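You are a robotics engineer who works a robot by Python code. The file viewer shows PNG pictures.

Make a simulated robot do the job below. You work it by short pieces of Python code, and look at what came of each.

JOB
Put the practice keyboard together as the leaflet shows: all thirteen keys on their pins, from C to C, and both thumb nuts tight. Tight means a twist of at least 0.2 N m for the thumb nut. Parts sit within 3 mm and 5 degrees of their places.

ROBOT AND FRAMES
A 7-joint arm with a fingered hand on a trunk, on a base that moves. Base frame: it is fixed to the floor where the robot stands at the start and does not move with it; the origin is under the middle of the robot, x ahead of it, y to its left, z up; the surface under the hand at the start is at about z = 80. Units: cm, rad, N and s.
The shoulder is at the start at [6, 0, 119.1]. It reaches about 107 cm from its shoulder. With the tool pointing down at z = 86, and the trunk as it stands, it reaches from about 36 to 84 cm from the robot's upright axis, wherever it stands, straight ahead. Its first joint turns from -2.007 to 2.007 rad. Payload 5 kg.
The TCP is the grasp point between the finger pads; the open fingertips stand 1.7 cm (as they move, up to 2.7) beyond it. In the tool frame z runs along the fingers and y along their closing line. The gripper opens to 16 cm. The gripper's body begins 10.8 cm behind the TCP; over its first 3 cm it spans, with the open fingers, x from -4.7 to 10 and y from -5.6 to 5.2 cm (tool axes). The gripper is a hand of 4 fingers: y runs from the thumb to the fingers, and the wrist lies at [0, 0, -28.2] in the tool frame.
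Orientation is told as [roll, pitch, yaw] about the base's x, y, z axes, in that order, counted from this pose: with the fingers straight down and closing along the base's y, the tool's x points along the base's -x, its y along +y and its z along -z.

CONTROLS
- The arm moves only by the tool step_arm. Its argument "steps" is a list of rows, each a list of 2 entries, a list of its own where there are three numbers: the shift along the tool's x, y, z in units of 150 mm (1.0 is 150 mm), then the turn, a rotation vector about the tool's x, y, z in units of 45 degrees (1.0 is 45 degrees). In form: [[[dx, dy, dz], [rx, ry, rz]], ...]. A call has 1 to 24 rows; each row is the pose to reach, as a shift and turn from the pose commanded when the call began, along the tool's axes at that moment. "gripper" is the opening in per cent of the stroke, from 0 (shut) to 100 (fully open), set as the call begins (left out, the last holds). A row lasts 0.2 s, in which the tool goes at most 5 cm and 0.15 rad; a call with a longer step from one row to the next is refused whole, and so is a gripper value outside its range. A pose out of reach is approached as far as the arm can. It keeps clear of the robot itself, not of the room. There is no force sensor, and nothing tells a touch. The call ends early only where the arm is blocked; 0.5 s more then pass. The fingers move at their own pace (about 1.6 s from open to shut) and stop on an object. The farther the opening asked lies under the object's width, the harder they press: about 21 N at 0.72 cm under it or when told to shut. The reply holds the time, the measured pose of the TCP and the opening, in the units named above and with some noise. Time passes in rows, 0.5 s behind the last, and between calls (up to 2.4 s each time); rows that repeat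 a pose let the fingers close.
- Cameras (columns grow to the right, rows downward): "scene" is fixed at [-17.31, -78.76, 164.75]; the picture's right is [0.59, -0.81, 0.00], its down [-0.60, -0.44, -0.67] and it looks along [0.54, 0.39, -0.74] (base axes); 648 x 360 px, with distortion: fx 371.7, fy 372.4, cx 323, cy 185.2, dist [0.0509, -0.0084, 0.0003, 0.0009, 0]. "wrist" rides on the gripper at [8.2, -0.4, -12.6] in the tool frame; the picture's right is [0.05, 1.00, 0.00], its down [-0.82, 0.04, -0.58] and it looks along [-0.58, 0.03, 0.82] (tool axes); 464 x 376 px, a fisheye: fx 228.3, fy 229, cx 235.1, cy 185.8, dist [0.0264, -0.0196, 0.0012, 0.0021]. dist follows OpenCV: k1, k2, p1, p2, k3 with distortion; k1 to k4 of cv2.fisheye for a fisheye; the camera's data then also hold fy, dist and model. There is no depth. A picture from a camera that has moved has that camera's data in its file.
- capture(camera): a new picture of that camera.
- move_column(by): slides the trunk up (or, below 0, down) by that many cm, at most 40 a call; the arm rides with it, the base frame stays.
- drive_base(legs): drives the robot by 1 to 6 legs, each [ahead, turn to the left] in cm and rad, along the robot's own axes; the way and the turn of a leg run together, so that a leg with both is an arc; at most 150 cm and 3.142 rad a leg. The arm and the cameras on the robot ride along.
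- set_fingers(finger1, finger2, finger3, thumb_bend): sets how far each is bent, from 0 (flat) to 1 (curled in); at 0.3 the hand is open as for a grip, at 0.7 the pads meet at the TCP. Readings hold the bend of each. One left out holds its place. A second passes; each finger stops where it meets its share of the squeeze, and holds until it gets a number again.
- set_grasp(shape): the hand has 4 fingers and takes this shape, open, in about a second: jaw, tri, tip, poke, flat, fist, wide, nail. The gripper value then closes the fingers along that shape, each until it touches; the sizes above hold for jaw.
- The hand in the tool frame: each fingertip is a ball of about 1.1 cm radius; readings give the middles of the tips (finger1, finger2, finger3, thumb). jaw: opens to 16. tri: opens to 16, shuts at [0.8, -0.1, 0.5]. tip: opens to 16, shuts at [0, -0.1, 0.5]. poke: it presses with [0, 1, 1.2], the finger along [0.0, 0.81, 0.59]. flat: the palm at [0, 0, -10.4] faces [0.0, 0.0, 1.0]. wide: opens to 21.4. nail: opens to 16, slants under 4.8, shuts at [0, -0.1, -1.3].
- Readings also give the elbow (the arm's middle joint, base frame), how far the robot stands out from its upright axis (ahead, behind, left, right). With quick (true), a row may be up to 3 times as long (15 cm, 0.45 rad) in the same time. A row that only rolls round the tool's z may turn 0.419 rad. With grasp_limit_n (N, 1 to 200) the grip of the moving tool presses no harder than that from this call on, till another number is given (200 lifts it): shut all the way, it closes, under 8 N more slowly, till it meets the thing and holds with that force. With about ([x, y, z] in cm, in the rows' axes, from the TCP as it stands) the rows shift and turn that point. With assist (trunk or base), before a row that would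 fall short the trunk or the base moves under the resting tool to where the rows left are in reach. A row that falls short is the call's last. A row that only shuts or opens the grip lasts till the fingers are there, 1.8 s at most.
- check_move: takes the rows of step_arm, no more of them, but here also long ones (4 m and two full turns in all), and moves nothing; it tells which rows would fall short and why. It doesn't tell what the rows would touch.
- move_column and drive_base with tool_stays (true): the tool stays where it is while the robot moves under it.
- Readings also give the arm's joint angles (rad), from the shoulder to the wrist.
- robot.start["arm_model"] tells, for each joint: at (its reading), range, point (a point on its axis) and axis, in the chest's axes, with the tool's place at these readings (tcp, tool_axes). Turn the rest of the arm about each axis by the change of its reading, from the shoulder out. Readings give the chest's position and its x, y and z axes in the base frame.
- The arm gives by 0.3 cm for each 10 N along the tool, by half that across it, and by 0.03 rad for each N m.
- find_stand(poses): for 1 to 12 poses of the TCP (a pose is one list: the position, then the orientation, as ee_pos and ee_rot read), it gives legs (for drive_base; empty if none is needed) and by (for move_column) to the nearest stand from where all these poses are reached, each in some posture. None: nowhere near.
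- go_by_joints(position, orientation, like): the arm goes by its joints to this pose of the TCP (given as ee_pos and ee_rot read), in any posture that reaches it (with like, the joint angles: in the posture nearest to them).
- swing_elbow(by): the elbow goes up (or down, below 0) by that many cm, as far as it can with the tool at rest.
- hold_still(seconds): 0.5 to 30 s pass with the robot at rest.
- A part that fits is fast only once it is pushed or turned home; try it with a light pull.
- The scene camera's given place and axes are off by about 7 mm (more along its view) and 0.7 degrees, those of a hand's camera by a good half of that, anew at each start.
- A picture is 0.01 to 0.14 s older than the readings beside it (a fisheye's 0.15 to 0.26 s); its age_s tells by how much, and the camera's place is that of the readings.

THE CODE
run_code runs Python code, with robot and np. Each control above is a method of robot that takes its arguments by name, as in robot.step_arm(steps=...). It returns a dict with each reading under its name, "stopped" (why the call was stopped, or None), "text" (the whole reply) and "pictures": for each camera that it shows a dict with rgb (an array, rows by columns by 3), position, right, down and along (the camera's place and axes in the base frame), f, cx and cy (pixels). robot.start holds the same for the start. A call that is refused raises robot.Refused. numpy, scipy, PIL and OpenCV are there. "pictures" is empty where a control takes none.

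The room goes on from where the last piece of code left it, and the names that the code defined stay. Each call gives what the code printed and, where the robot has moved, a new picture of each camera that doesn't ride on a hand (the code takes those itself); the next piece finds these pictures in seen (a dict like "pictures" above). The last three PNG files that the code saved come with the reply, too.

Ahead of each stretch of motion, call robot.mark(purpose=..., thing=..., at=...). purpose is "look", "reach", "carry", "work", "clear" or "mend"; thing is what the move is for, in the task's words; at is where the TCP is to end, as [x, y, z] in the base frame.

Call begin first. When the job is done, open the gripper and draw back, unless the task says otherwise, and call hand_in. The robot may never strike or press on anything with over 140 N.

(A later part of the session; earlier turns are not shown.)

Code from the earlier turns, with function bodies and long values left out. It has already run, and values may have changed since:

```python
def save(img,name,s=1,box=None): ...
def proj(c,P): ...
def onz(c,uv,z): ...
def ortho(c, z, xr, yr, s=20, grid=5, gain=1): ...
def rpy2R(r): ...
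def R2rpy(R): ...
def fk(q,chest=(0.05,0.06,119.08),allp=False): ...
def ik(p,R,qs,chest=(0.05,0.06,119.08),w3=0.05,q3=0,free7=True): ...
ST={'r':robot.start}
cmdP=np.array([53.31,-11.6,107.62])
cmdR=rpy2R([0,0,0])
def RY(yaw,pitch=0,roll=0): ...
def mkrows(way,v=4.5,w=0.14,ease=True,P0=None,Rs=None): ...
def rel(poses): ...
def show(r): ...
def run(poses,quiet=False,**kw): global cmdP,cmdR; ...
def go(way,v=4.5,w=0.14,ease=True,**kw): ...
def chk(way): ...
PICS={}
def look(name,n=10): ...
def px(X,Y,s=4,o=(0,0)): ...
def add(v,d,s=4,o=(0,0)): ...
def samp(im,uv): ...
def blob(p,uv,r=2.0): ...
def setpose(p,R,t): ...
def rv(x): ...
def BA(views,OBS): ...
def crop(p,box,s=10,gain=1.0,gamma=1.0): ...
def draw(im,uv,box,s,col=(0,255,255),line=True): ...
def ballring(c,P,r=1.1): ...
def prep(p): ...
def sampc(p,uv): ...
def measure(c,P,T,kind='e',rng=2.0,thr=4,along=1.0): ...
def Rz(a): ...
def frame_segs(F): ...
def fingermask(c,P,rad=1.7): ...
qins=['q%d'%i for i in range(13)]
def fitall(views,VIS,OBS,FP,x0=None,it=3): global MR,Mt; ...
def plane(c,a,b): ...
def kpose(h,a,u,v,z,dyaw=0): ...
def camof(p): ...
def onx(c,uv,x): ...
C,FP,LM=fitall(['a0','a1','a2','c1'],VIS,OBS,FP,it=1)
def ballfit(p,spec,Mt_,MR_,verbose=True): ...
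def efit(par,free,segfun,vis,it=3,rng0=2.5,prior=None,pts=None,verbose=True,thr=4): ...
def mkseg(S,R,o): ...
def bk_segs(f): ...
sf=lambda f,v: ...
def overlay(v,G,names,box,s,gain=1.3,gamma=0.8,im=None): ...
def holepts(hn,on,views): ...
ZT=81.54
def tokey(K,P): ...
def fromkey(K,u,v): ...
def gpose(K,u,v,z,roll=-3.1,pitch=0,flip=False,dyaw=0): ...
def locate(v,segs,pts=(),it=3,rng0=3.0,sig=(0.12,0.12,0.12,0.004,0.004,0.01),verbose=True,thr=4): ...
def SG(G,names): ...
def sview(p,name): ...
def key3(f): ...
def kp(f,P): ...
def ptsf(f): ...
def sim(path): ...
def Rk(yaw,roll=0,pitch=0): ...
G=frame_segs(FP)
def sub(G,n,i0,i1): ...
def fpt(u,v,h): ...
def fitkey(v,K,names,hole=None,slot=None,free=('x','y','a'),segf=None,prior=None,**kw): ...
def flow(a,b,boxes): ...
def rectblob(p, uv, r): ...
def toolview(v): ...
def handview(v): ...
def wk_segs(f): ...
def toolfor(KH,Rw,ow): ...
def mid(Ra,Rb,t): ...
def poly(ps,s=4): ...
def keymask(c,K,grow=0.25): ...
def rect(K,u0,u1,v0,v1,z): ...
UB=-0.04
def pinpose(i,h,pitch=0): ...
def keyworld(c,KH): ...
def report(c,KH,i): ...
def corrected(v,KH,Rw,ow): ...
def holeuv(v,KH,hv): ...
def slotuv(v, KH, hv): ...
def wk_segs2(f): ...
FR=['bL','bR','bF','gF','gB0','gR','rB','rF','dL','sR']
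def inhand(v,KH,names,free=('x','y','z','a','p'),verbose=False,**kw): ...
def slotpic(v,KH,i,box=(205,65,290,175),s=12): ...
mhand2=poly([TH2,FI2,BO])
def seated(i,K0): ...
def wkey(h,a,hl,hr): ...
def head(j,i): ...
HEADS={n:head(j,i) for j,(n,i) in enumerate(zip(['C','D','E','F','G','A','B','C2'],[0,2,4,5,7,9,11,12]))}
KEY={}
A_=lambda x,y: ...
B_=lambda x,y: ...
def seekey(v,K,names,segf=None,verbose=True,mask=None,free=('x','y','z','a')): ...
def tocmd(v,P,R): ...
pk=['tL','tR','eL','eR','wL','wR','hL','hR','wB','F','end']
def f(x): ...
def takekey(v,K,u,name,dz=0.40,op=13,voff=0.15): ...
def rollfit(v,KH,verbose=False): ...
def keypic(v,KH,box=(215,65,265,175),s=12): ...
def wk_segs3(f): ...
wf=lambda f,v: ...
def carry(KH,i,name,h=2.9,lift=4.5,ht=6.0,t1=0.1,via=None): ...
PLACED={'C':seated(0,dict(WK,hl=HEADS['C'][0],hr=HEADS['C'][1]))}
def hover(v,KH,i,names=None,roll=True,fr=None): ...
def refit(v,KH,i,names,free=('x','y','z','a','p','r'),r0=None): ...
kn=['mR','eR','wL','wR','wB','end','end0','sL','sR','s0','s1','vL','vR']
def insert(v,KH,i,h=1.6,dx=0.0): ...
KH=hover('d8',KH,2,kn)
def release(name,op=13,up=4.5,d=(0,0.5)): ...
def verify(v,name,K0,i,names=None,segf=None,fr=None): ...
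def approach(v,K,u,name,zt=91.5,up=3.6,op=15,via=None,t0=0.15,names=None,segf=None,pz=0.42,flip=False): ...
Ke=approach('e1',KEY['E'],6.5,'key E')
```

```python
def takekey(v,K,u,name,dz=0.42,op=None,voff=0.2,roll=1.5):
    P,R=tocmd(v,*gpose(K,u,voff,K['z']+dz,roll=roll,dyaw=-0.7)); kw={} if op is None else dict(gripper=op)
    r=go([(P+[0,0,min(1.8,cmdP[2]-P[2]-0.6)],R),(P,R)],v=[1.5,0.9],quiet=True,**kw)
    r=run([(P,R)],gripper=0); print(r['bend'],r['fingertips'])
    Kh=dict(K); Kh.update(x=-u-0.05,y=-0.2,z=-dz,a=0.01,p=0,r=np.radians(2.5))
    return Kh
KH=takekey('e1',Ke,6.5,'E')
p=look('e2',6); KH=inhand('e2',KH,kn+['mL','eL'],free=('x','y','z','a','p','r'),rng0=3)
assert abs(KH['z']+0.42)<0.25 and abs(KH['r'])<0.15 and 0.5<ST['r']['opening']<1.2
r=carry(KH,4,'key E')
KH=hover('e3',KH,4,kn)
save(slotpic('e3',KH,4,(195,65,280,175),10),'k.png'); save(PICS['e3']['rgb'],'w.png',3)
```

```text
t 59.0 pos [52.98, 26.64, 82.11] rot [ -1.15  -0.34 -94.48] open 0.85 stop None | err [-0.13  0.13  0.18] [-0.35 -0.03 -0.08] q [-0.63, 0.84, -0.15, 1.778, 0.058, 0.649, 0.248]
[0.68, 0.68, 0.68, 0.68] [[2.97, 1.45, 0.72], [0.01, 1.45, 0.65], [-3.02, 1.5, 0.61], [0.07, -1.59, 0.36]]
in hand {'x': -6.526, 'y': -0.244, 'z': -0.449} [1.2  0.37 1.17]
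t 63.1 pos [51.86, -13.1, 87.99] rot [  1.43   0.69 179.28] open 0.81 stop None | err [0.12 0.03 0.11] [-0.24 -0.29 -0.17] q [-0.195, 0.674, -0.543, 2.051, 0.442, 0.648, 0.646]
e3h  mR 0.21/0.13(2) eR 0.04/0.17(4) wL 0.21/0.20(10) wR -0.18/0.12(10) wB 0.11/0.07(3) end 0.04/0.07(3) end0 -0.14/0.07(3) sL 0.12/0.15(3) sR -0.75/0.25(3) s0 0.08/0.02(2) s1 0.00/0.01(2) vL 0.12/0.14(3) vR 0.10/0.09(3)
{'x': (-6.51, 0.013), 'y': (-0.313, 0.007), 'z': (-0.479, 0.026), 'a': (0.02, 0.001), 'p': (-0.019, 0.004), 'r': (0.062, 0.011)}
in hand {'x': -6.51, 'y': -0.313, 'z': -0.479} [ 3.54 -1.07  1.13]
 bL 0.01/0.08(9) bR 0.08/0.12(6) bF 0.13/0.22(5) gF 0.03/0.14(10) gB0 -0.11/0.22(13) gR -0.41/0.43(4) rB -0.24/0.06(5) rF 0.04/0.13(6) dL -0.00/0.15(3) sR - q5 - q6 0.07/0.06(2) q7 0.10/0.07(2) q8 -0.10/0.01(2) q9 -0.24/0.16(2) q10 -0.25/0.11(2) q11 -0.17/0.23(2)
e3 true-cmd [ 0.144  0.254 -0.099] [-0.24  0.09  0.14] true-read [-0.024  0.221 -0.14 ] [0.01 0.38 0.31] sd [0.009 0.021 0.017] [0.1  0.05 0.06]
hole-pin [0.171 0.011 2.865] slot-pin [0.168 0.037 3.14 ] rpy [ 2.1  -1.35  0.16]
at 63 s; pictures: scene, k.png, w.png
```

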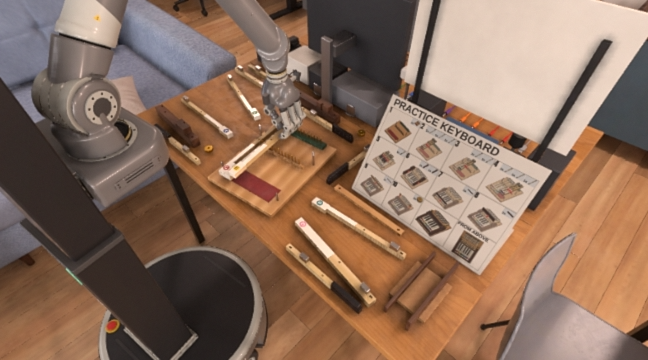

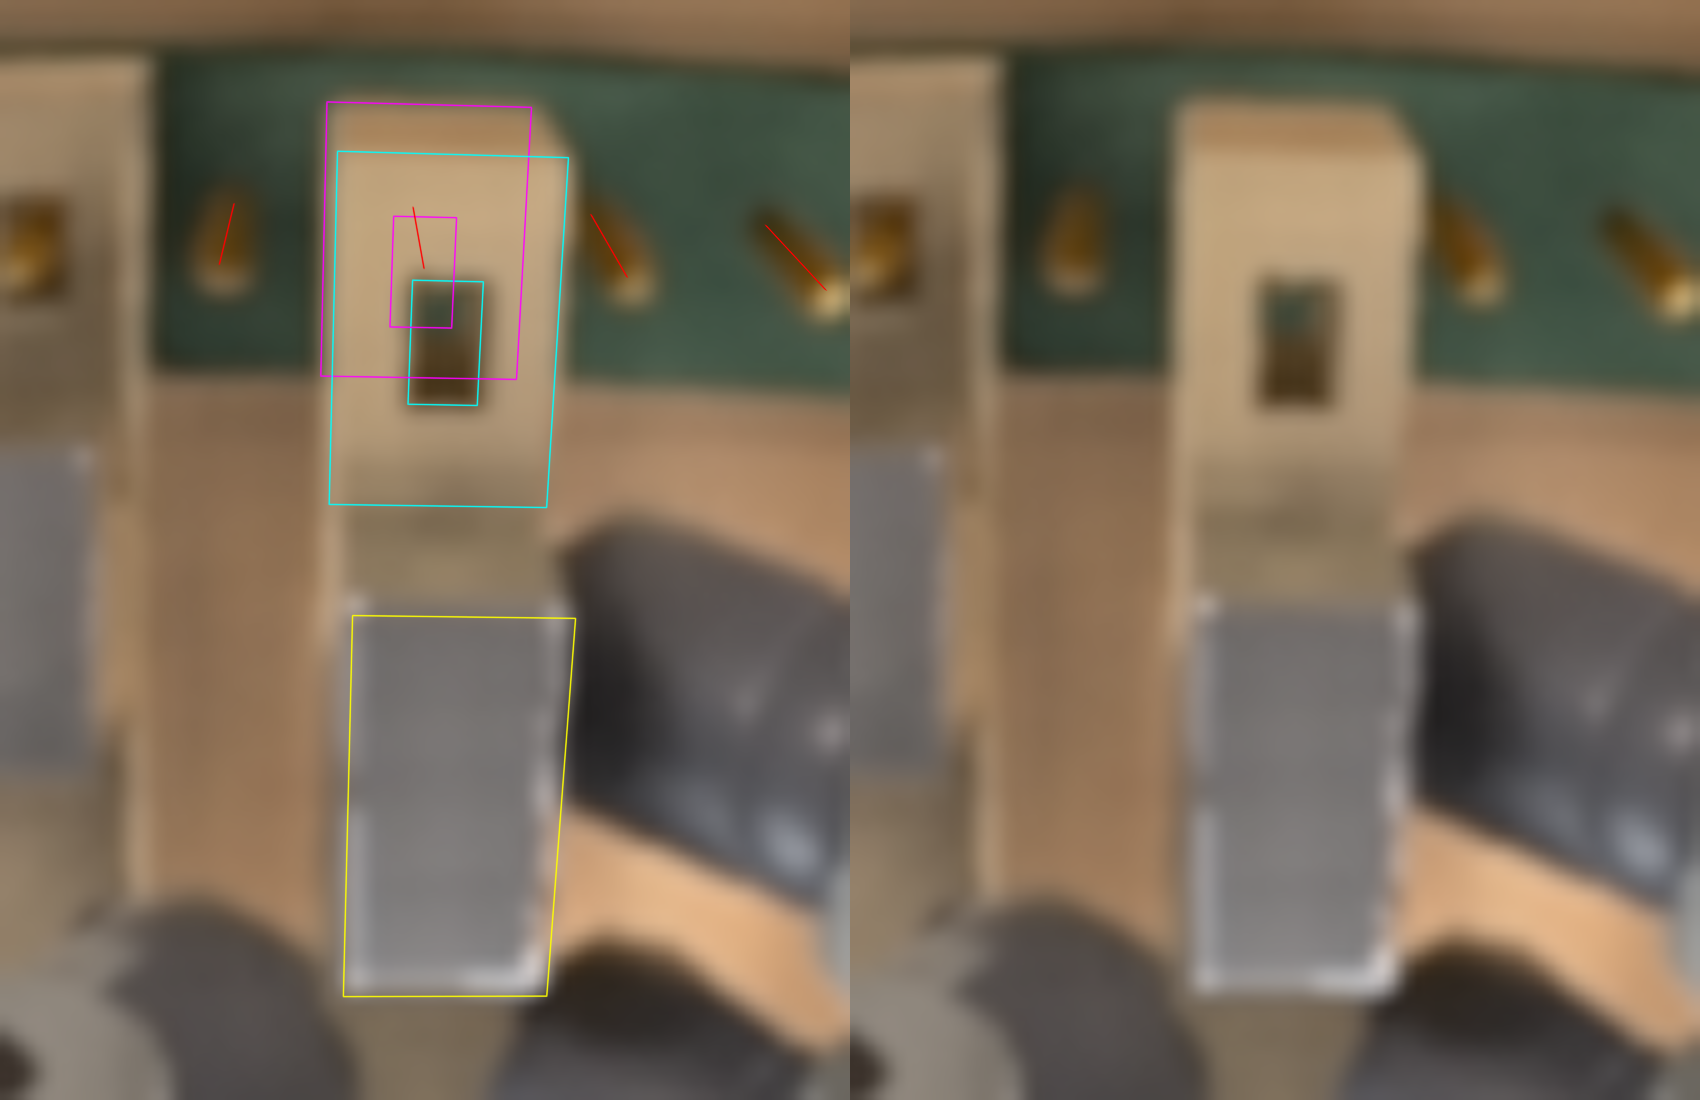

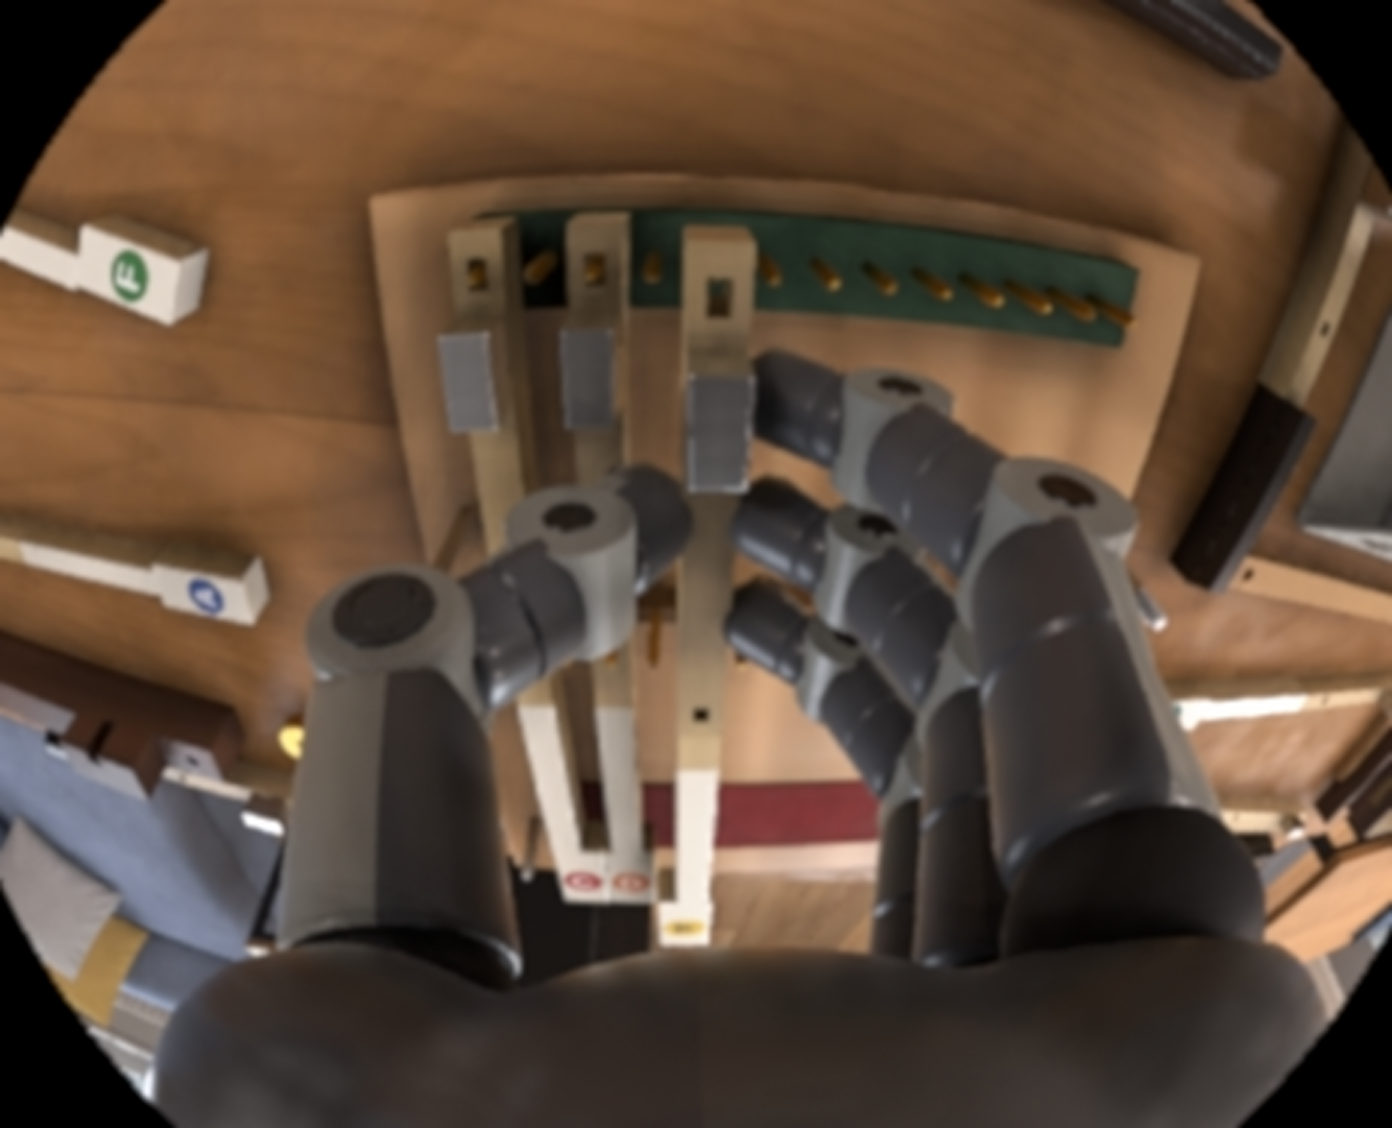

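```python
def pinpose(i,h,pitch=0,yaw=0.1):
    Rw=Rz(FP['a']+np.radians(yaw))@rv([0,np.radians(pitch),0]); return Rw,fpt(UB,FP['v0']-i*FP['pitch']-0.01,1.09+h)+Rw@np.array([0,0,1.8])
def seated(i,K0):
    K=dict(K0); Rw,ow=pinpose(i,0,yaw=0); K.update(x=ow[0],y=ow[1],z=ow[2],a=FP['a'],p=0,r=0); return K
KH['r']-=0.008
insert('e3',KH,4,dx=0.0)
K2=hover('e4',KH,4,kn)
a,b=report(C['e4'],K2,4)
ok=abs(K2['z']-KH['z'])<0.1 and abs(K2['p']-KH['p'])<0.012 and a[2]<1.85 and b[2]<1.9 and max(abs(a[0]),abs(a[1]),abs(b[1]))<0.13
print(ok)
if ok:
    release('key E'); verify('e5','E',KEY['E'],4)
else: save(slotpic('e4',K2,4,(195,65,280,175),10),'k.png')
```

```text
t 64.3 pos [51.75, -12.91, 86.54] rot [  2.81  -0.69 179.22] open 0.81 stop None | err [0.13 0.17 0.08] [ 0.05 -0.23 -0.17] q [-0.22, 0.717, -0.548, 2.039, 0.438, 0.634, 0.677]
e4h  mR 0.29/0.17(3) eR 0.08/0.24(5) wL 0.21/0.16(10) wR -0.25/0.19(10) wB 0.12/0.05(3) end 0.07/0.24(3) end0 -0.20/0.08(3) sL 0.11/0.03(3) sR -0.64/0.24(3) s0 0.09/0.03(2) s1 -0.01/0.07(2) vL 0.02/0.17(3) vR 0.16/0.10(3)
{'x': (-6.514, 0.014), 'y': (-0.309, 0.007), 'z': (-0.49, 0.027), 'a': (0.019, 0.001), 'p': (-0.017, 0.004), 'r': (0.062, 0.011)}
in hand {'x': -6.514, 'y': -0.309, 'z': -0.49} [ 3.52 -0.99  1.08]
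 bL -0.01/0.10(8) bR 0.08/0.04(7) bF 0.17/0.38(4) gF -0.01/0.11(11) gB0 -0.05/0.25(13) gR -0.29/0.34(4) rB -0.14/0.11(5) rF 0.06/0.06(6) dL -0.21/0.20(4) sR - q5 0.44/0.07(2) q6 0.09/0.13(2) q7 -0.01/0.23(2) q8 -0.48/0.17(2) q9 -0.23/0.05(2) q10 -0.21/0.34(2) q11 -0.02/0.47(2)
e4 true-cmd [ 0.137  0.279 -0.16 ] [-0.1  -0.28 -0.15] true-read [-0.003  0.13  -0.16 ] [-0.15 -0.05  0.02] sd [0.008 0.019 0.016] [0.1  0.05 0.05]
hole-pin [1.000e-03 7.100e-02 1.485e+00] slot-pin [0.    0.022 1.547] rpy [ 0.58 -0.31 -0.24]
hole-pin [1.000e-03 7.100e-02 1.485e+00] slot-pin [0.    0.022 1.547] rpy [ 0.58 -0.31 -0.24]
True
t 66.6 pos [51.74, -12.48, 91.14] rot [  2.81  -0.97 179.28] open 2.05 stop None | err [0.12 0.1  0.18] [ 0.05  0.06 -0.11] q [-0.291, 0.63, -0.628, 2.042, 0.33, 0.742, 0.717]
e5 true-cmd [0.051 0.201 0.012] [ 0.07 -0.5  -0.17] true-read [-0.109  0.066 -0.109] [ 0.01 -0.56 -0.06] sd [0.011 0.027 0.021] [0.1  0.06 0.05]
seat error [0.186, 0.013, 0.19] [-0.1   0.12]
at 67 s; pictures: scene, w.png
```

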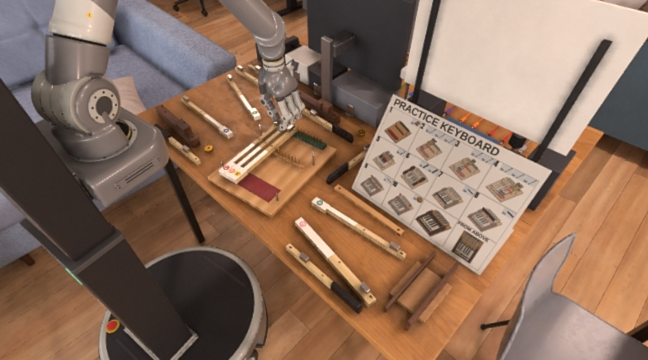

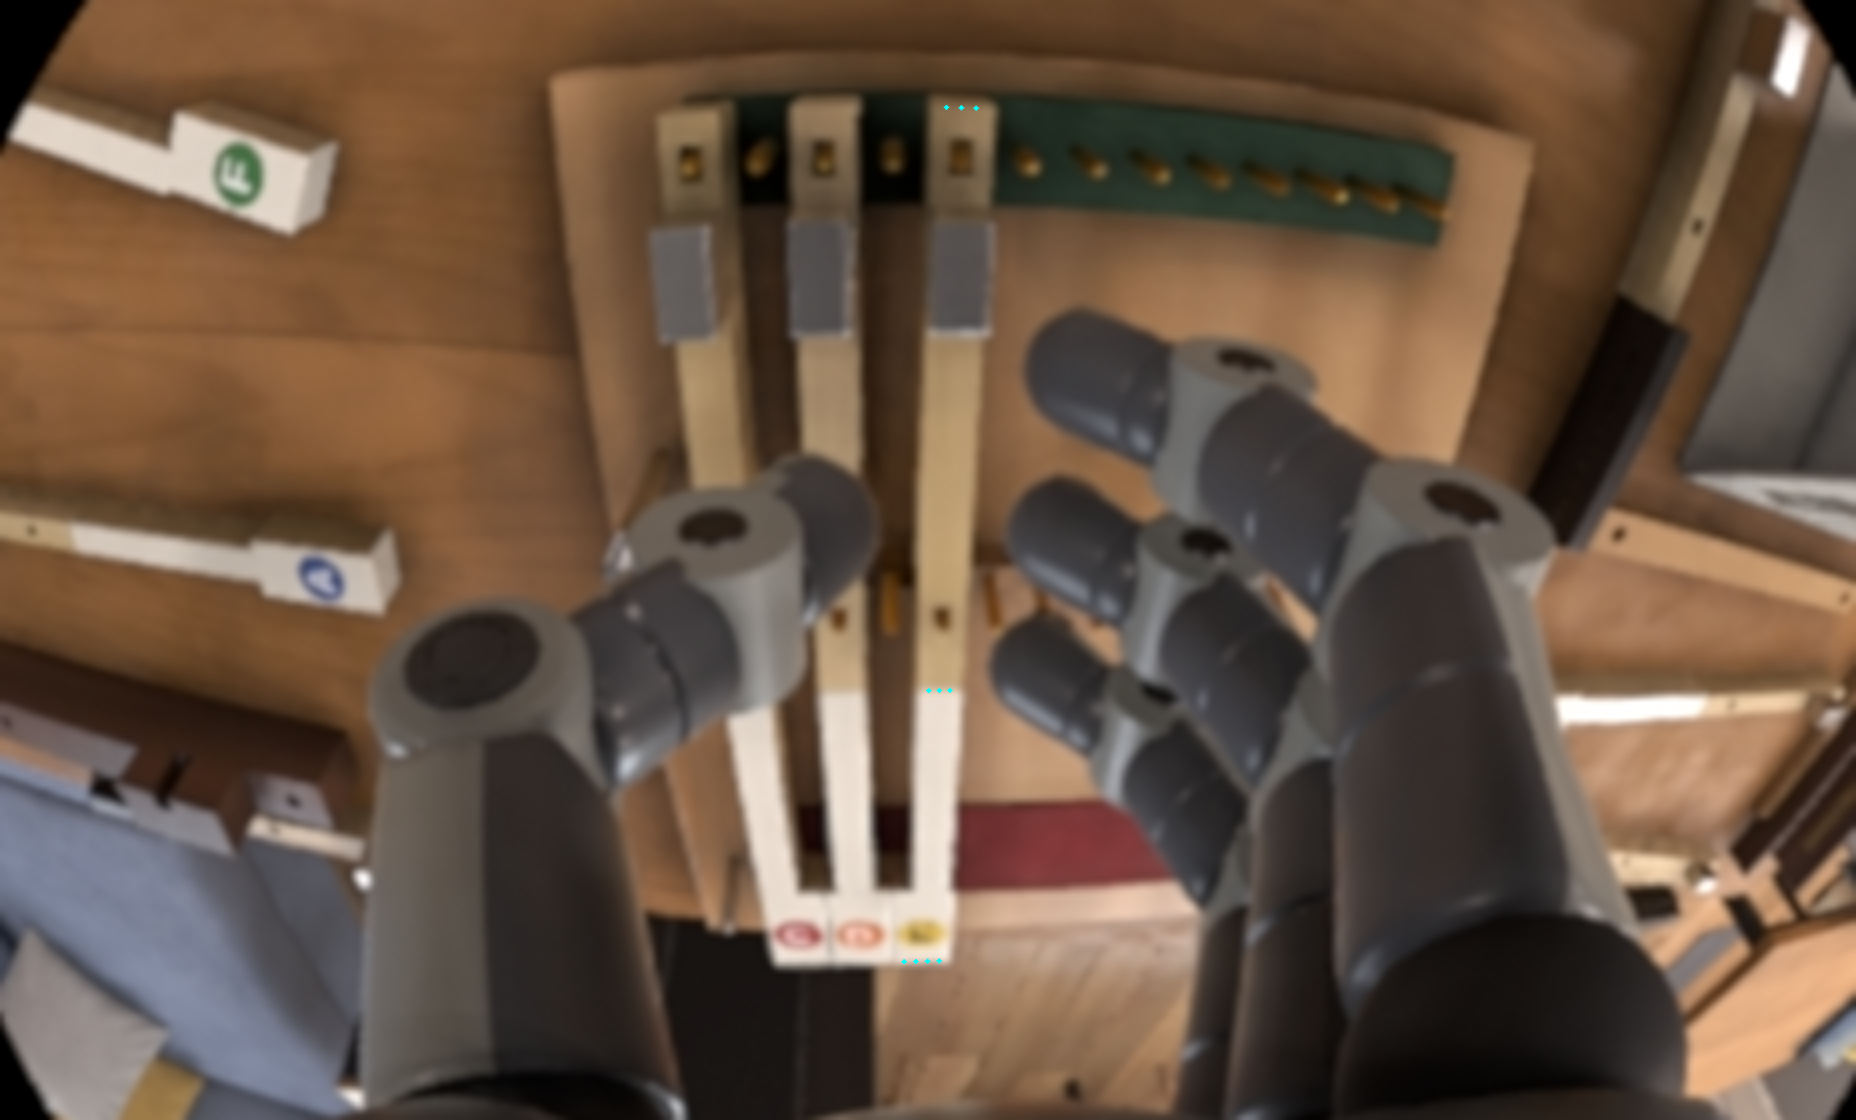

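```python
ce=C['e1']
def from2(c,hu,su,hl,hr,z=None):
    z=ZT if z is None else z
    h=onz(c,hu,z); o=onz(c,su,z); print(h,o,np.linalg.norm(o-h)); return wkey(h,np.arctan2(*(o-h)[1::-1]),hl,hr)
oF=onz(ce,px(1232,338,3),81.62); tF=LM['tF']; print(oF,tF)
aF=np.arctan2(*(oF-tF)[1::-1])+sum(HEADS['F'])/2/26.9
KEY['F']=wkey(oF[:2]-11.71*np.array([np.cos(aF),np.sin(aF)]),aF,*HEADS['F'])
KEY['F']=efit(KEY['F'],['x','y','a'],wf,{'S':['wL','wR','hL','hR','wB','tL','tR'],'a2':['wL','hL','hR','F']},pts=lambda f:(kp(f,[11.71,0,0])-oF)[:2]/0.1)
KEY['B']=from2(ce,px(1243,597,3),px(1371,319,3),*HEADS['B'],z=81.62)
KEY['B']=efit(KEY['B'],['x','y','a'],wf,{'S':['wL','wR','hL','hR','wB','tL','tR'],'c6':['hL','hR','F','wL']} if 'c6' in C else {'S':['wL','wR','hL','hR','wB','tL','tR'],'c5':['hL','hR','F']},prior=dict(x=0.2,y=0.2,a=0.01))
print('K5 hole',onz(ce,px(1286,647,3),81.62))
Kf=approach('f1',KEY['F'],6.5,'key F')
```

```text
[68.85851855 30.81558959 81.62      ] [57.70412831  6.35042818 81.4240852 ]
S  wL 0.38/0.08(10) wR -0.04/0.05(10) hL 0.50/0.23(5) hR 0.06/0.10(5) wB -0.39/0.06(3) tL 0.12/0.12(8) tR 0.01/0.09(12)
a2  wL -0.15/0.08(8) hL -0.03/0.16(5) hR -0.12/0.13(5) F 0.20/0.38(4)
{'x': (63.635, 0.024), 'y': (20.235, 0.027), 'a': (1.126, 0.002)}
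[73.94968965 20.87595574 81.62      ] [75.6004096  32.52553718 81.62      ] 11.765951898989936
S  wL 0.28/0.09(10) wR 0.09/0.06(10) hL 0.54/0.16(5) hR 0.15/0.08(5) wB -0.57/0.13(3) tL 0.05/0.26(12) tR -0.05/0.07(12)
c5  hL -0.14/0.49(5) hR -0.47/0.27(5) F 0.08/0.02(4)
{'x': (73.741, 0.029), 'y': (20.708, 0.032), 'a': (1.435, 0.002)}
K5 hole [78.64443811 17.83549819 81.62      ]
t 69.6 pos [66.25, 26.31, 85.62] rot [  -0.34   -0.17 -116.08] open 2.33 stop None | err [-0.04  0.14  0.06] [-0.22 -0.06  0.08] q [-0.585, 0.997, -0.279, 1.342, 0.051, 0.997, 0.403]
f1  tL -0.17/0.15(12) tR 0.09/0.20(12) eL -0.17/0.17(5) eR 0.23/0.17(5) wL 0.19/0.14(10) wR -0.14/0.15(10) hL 0.06/0.11(5) hR 0.01/0.16(5) wB -0.10/0.09(3) F 0.34/0.07(4) end -0.24/0.40(3)
{'x': (63.664, 0.007), 'y': (20.325, 0.014), 'z': (81.679, 0.025), 'a': (1.12, 0.001)}
moved by [0.03 0.09 0.14] -0.37 holes apart 11.78
at 70 s; pictures: scene, w.png
```

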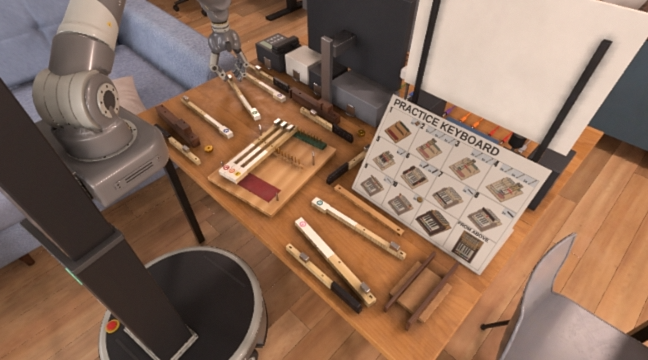

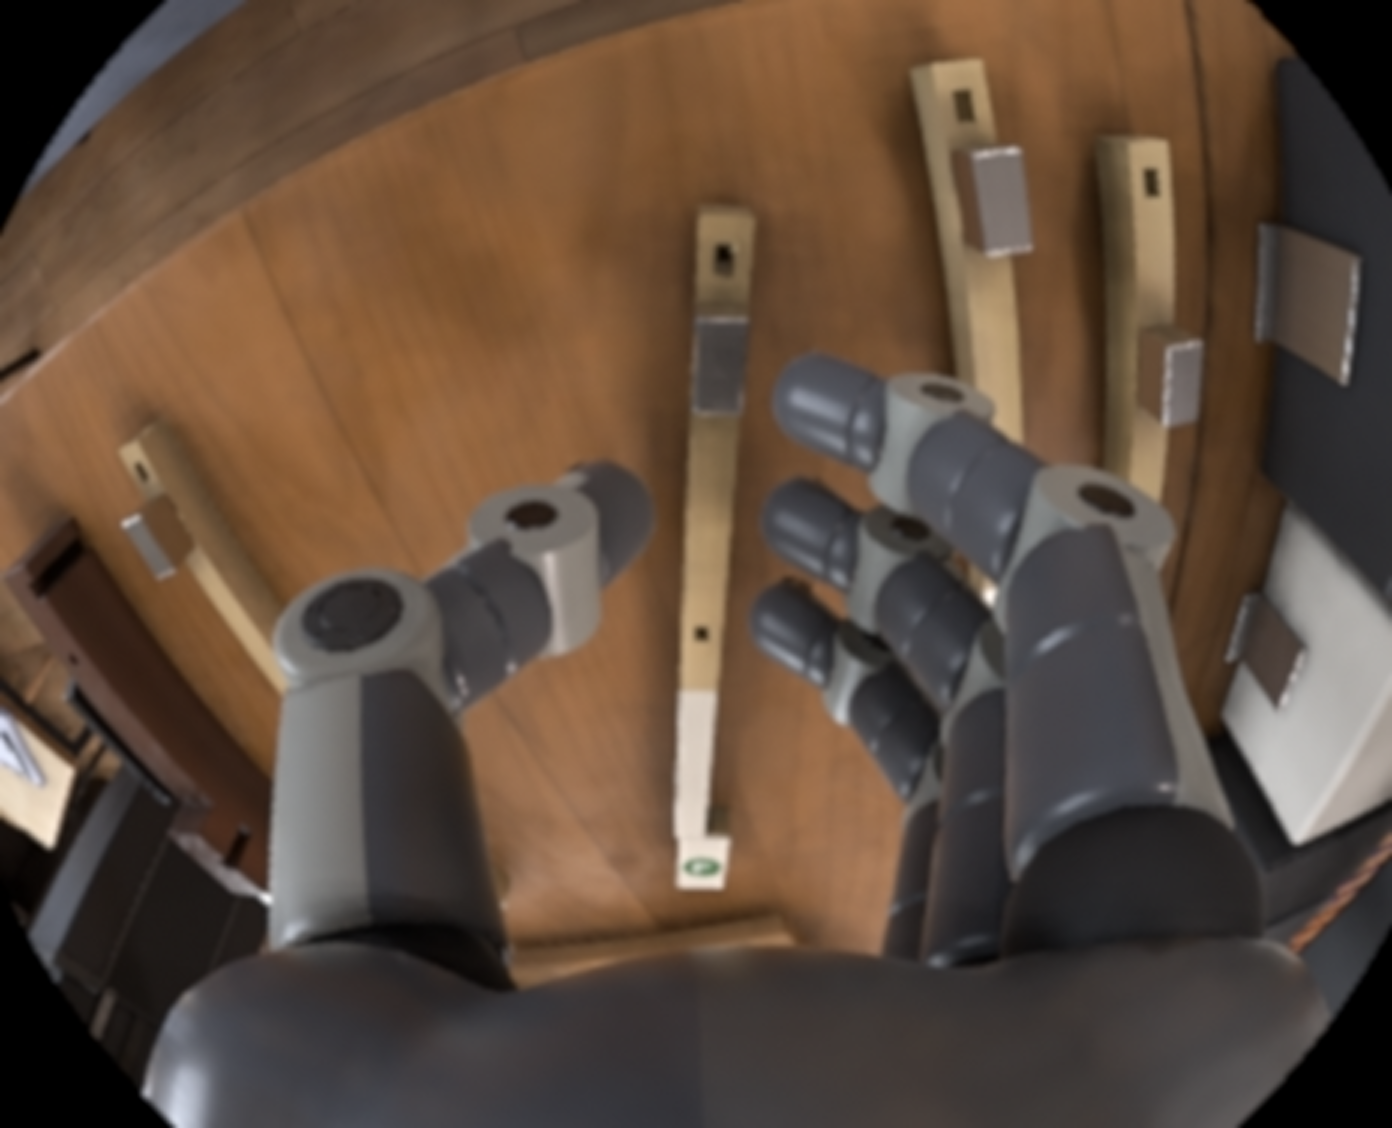

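```python
def takeandhover(v,K,i,name,u=6.5,h=2.9,**kw):
    KH=takekey(v+'1',K,u,name)
    p=look(v+'2',6); KH=inhand(v+'2',KH,kn+['mL','eL'],free=('x','y','z','a','p','r'),rng0=3)
    assert abs(KH['z']+0.42)<0.25 and abs(KH['r'])<0.15 and 0.5<ST['r']['opening']<1.2
    KH['r']=0.5*(KH['r']+np.radians(4)); KH['p']-=0.015
    r=carry(KH,i,name,h=h,**kw)
    KH=hover(v+'3',KH,i,kn)
    save(slotpic(v+'3',KH,i,(195,65,280,175),10),'k.png'); save(PICS[v+'3']['rgb'],'w.png',3)
    return KH
BIAS=np.array([0.1,0.22,-0.08])
KH=takeandhover('f',Kf,5,'key F',h=3.9,ht=6.2)
```

```text
t 72.1 pos [66.36, 26.34, 82.13] rot [  -1.89    0.17 -116.6 ] open 0.73 stop None | err [-0.03  0.17  0.06] [0.11 0.21 0.02] q [-0.555, 1.065, -0.255, 1.3, 0.075, 0.981, 0.394]
[0.68, 0.68, 0.67, 0.69] [[2.97, 1.52, 0.61], [-0.02, 1.51, 0.72], [-3.02, 1.63, 0.68], [0.04, -1.7, 0.53]]
in hand {'x': -6.469, 'y': -0.237, 'z': -0.582} [0.16 0.61 0.74]
t 76.0 pos [51.54, -14.43, 89.14] rot [ 2.3500e+00 -1.7000e-01 -1.7979e+02] open 0.7 stop None | err [-0.09  0.02  0.2 ] [-0.26 -0.05  0.24] q [-0.199, 0.661, -0.572, 2.04, 0.387, 0.682, 0.641]
f3h  mR 0.50/0.26(4) eR 0.10/0.04(4) wL -0.20/0.43(8) wR -0.06/0.17(10) wB 0.05/0.01(3) end 0.41/0.13(3) end0 -0.23/0.06(3) sL 0.10/0.09(3) sR -0.70/0.02(3) s0 -0.17/0.08(2) s1 -0.04/0.05(2) vL -0.12/0.00(1) vR 0.05/0.08(3)
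{'x': (-6.443, 0.014), 'y': (-0.278, 0.006), 'z': (-0.554, 0.021), 'a': (0.007, 0.001), 'p': (-0.009, 0.004), 'r': (0.038, 0.013)}
in hand {'x': -6.443, 'y': -0.278, 'z': -0.554} [ 2.2  -0.53  0.39]
 bL -0.01/0.13(10) bR 0.01/0.09(6) bF 0.11/0.13(5) gF 0.07/0.17(8) gB0 -0.12/0.17(10) gR -0.11/0.05(3) rB -0.20/0.06(5) rF 0.04/0.11(7) dL - sR - q6 - q7 -0.08/0.03(2) q8 0.02/0.07(2) q9 -0.06/0.02(2) q10 -0.14/0.00(2) q11 -0.05/0.06(2)
f3 true-cmd [0.028 0.211 0.116] [-0.  -0.   0.1] true-read [0.06  0.183 0.012] [ 0.26  0.05 -0.14] sd [0.014 0.035 0.017] [0.14 0.05 0.11]
hole-pin [-0.037 -0.065  4.125] slot-pin [-0.037 -0.095  4.185] rpy [ 0.11 -0.3  -0.14]
at 76 s; pictures: scene, k.png, w.png
```

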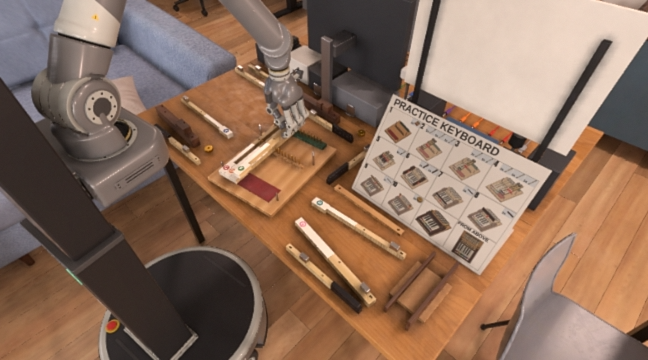

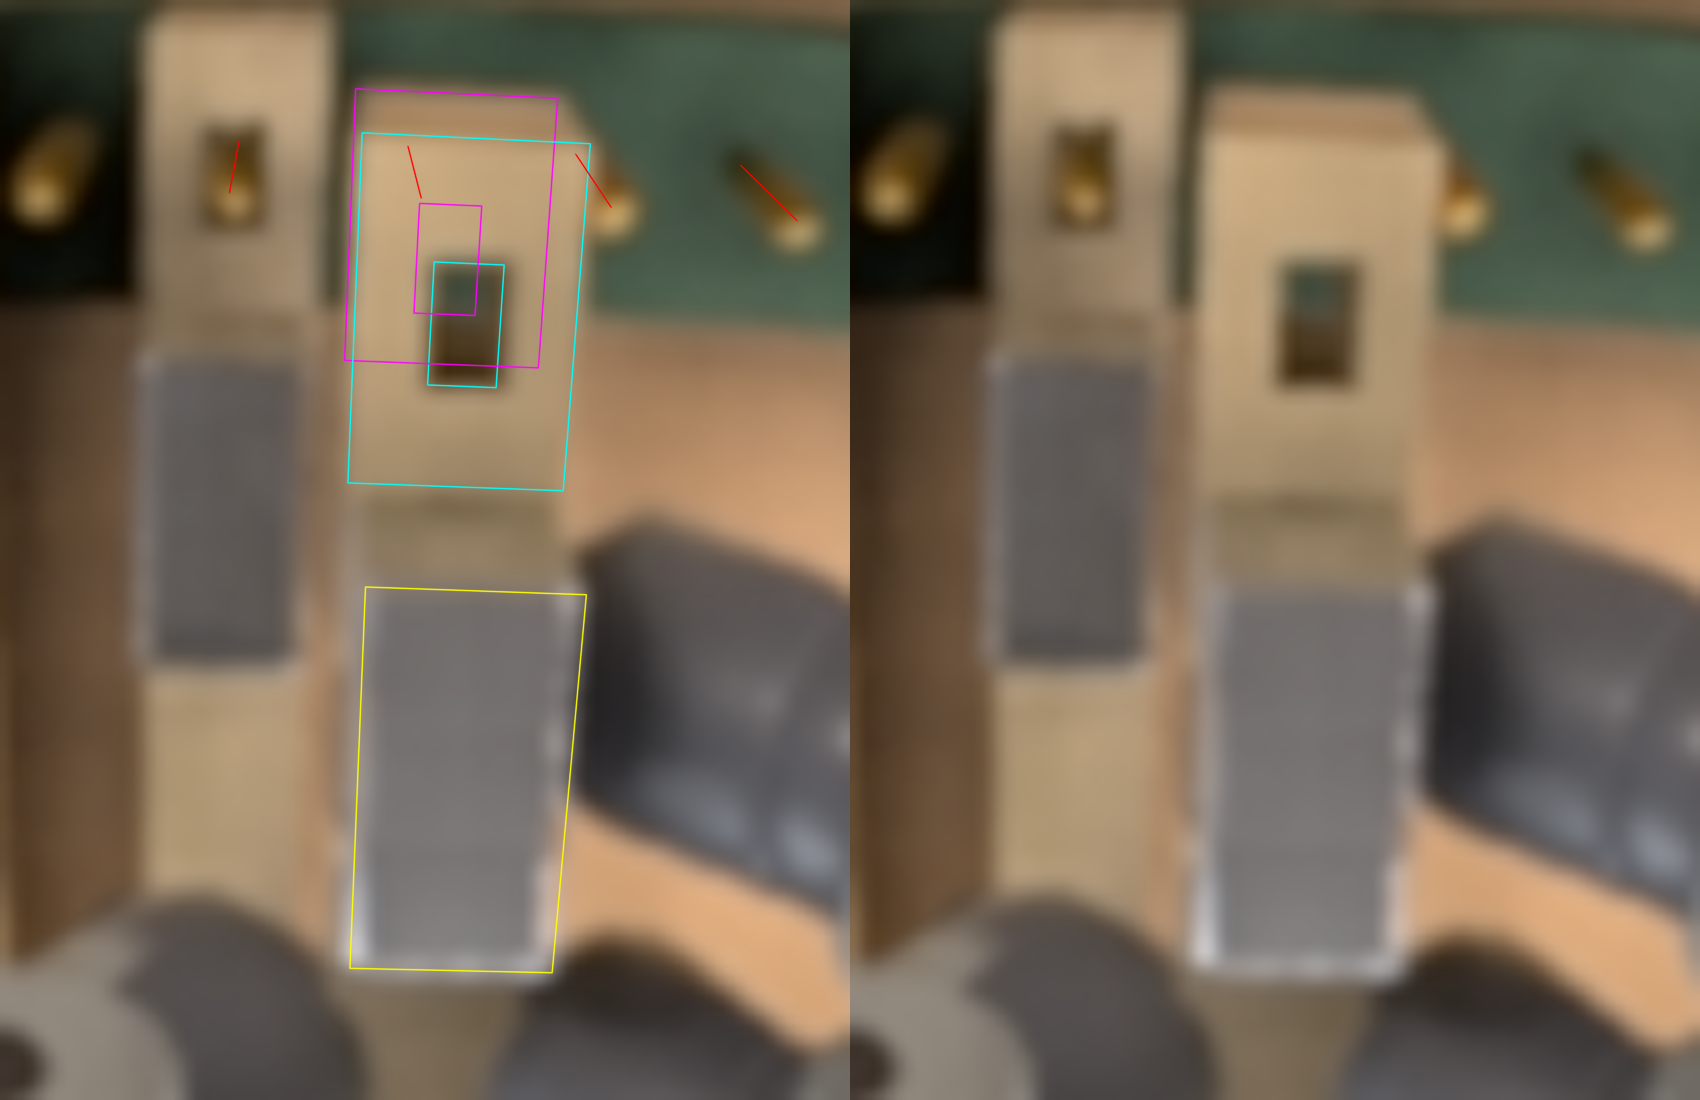

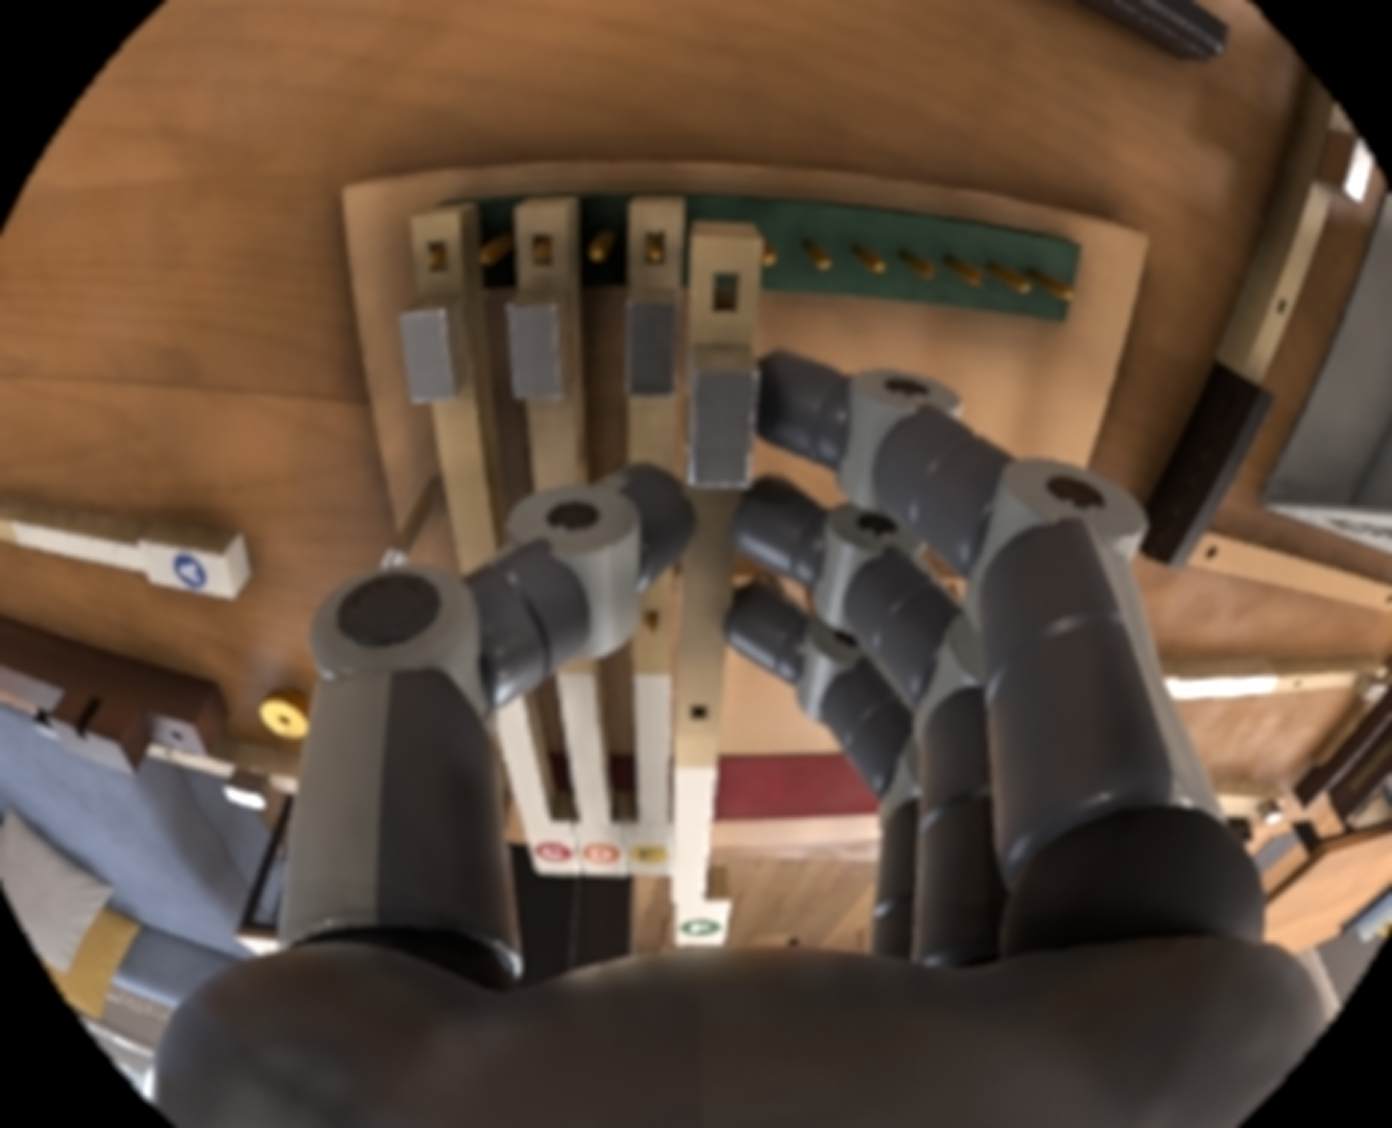

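```python
def insert(v,KH,i,h=1.6,dx=0.0):
    h0=keyworld(C[v],KH)[1][2]-pinpose(i,0)[1][2]
    hs=([h0-0.2,(h0+2.5)/2] if h0>3.4 else [2.65])+[2.45,(2.45+h)/2,h]; d=np.array([dx,0,0])
    return run([(lambda a:(a[0]+d,a[1]))(corrected(v,KH,*pinpose(i,x))) for x in hs])
def seatandcheck(v,KH,i,name,key,h=1.55,names=None):
    insert(v+'3',KH,i,h=h)
    K2=hover(v+'4',KH,i,names or kn); a,b=report(C[v+'4'],K2,i)
    ok=abs(K2['z']-KH['z'])<0.12 and abs(K2['p']-KH['p'])<0.012 and a[2]<1.85 and b[2]<1.9 and max(abs(a[0]),abs(a[1]),abs(b[1]))<0.14
    print(ok)
    if ok: release(name); verify(v+'5',key,KEY[key],i)
    else: save(slotpic(v+'4',K2,i,(195,65,280,175),10),'k.png'); save(PICS[v+'4']['rgb'],'w.png',3)
    return K2
K2=seatandcheck('f',KH,5,'key F','F')
```

```text
t 77.2 pos [51.7, -14.33, 86.76] rot [   2.06   -0.46 -179.79] open 0.74 stop None | err [0.03 0.03 0.42] [ 0.14 -0.06 -0.  ] q [-0.171, 0.714, -0.534, 2.025, 0.431, 0.646, 0.628]
f4h  mR 0.53/0.16(3) eR 0.10/0.09(5) wL 0.00/0.17(10) wR -0.10/0.16(10) wB 0.00/0.04(3) end 0.35/0.13(3) end0 -0.82/0.02(3) sL 0.22/0.11(3) sR -0.53/0.07(3) s0 -0.15/0.07(2) s1 -0.04/0.17(2) vL -0.43/0.03(3) vR 0.24/0.02(3)
{'x': (-6.482, 0.021), 'y': (-0.312, 0.006), 'z': (-0.571, 0.027), 'a': (0.009, 0.001), 'p': (0.003, 0.006), 'r': (0.006, 0.016)}
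in hand {'x': -6.482, 'y': -0.312, 'z': -0.571} [0.33 0.15 0.52]
 bL 0.01/0.06(8) bR 0.13/0.05(6) bF 0.03/0.19(2) gF 0.05/0.10(8) gB0 -0.08/0.20(10) gR -0.37/0.46(4) rB -0.12/0.06(5) rF 0.09/0.05(6) dL - sR - q6 -0.10/0.57(2) q7 0.21/0.00(2) q8 -0.11/0.24(2) q9 -0.03/0.10(2) q10 -0.19/0.34(2) q11 -0.16/0.22(2)
f4 true-cmd [0.092 0.298 0.286] [ 0.03 -0.01 -0.09] true-read [ 0.046  0.202 -0.079] [-0.11  0.05 -0.09] sd [0.013 0.026 0.015] [0.11 0.05 0.11]
hole-pin [0.003 0.007 1.705] slot-pin [0.002 0.01  1.567] rpy [-1.84  0.67  0.03]
hole-pin [0.003 0.007 1.705] slot-pin [0.002 0.01  1.567] rpy [-1.84  0.67  0.03]
True
t 79.5 pos [51.52, -13.88, 91.0] rot [   2.12   -0.52 -179.79] open 2.11 stop None | err [-0.15 -0.02  0.16] [ 0.08 -0.   -0.  ] q [-0.251, 0.634, -0.623, 2.04, 0.354, 0.738, 0.649]
f5 true-cmd [-0.042  0.145  0.004] [ 0.16 -0.14 -0.13] true-read [ 0.073  0.186 -0.136] [ 0.08 -0.14 -0.13] sd [0.012 0.029 0.019] [0.11 0.06 0.06]
seat error [1.182, 0.172, 1.431] [ 0.02 -2.09]
at 80 s; pictures: scene, w.png
```

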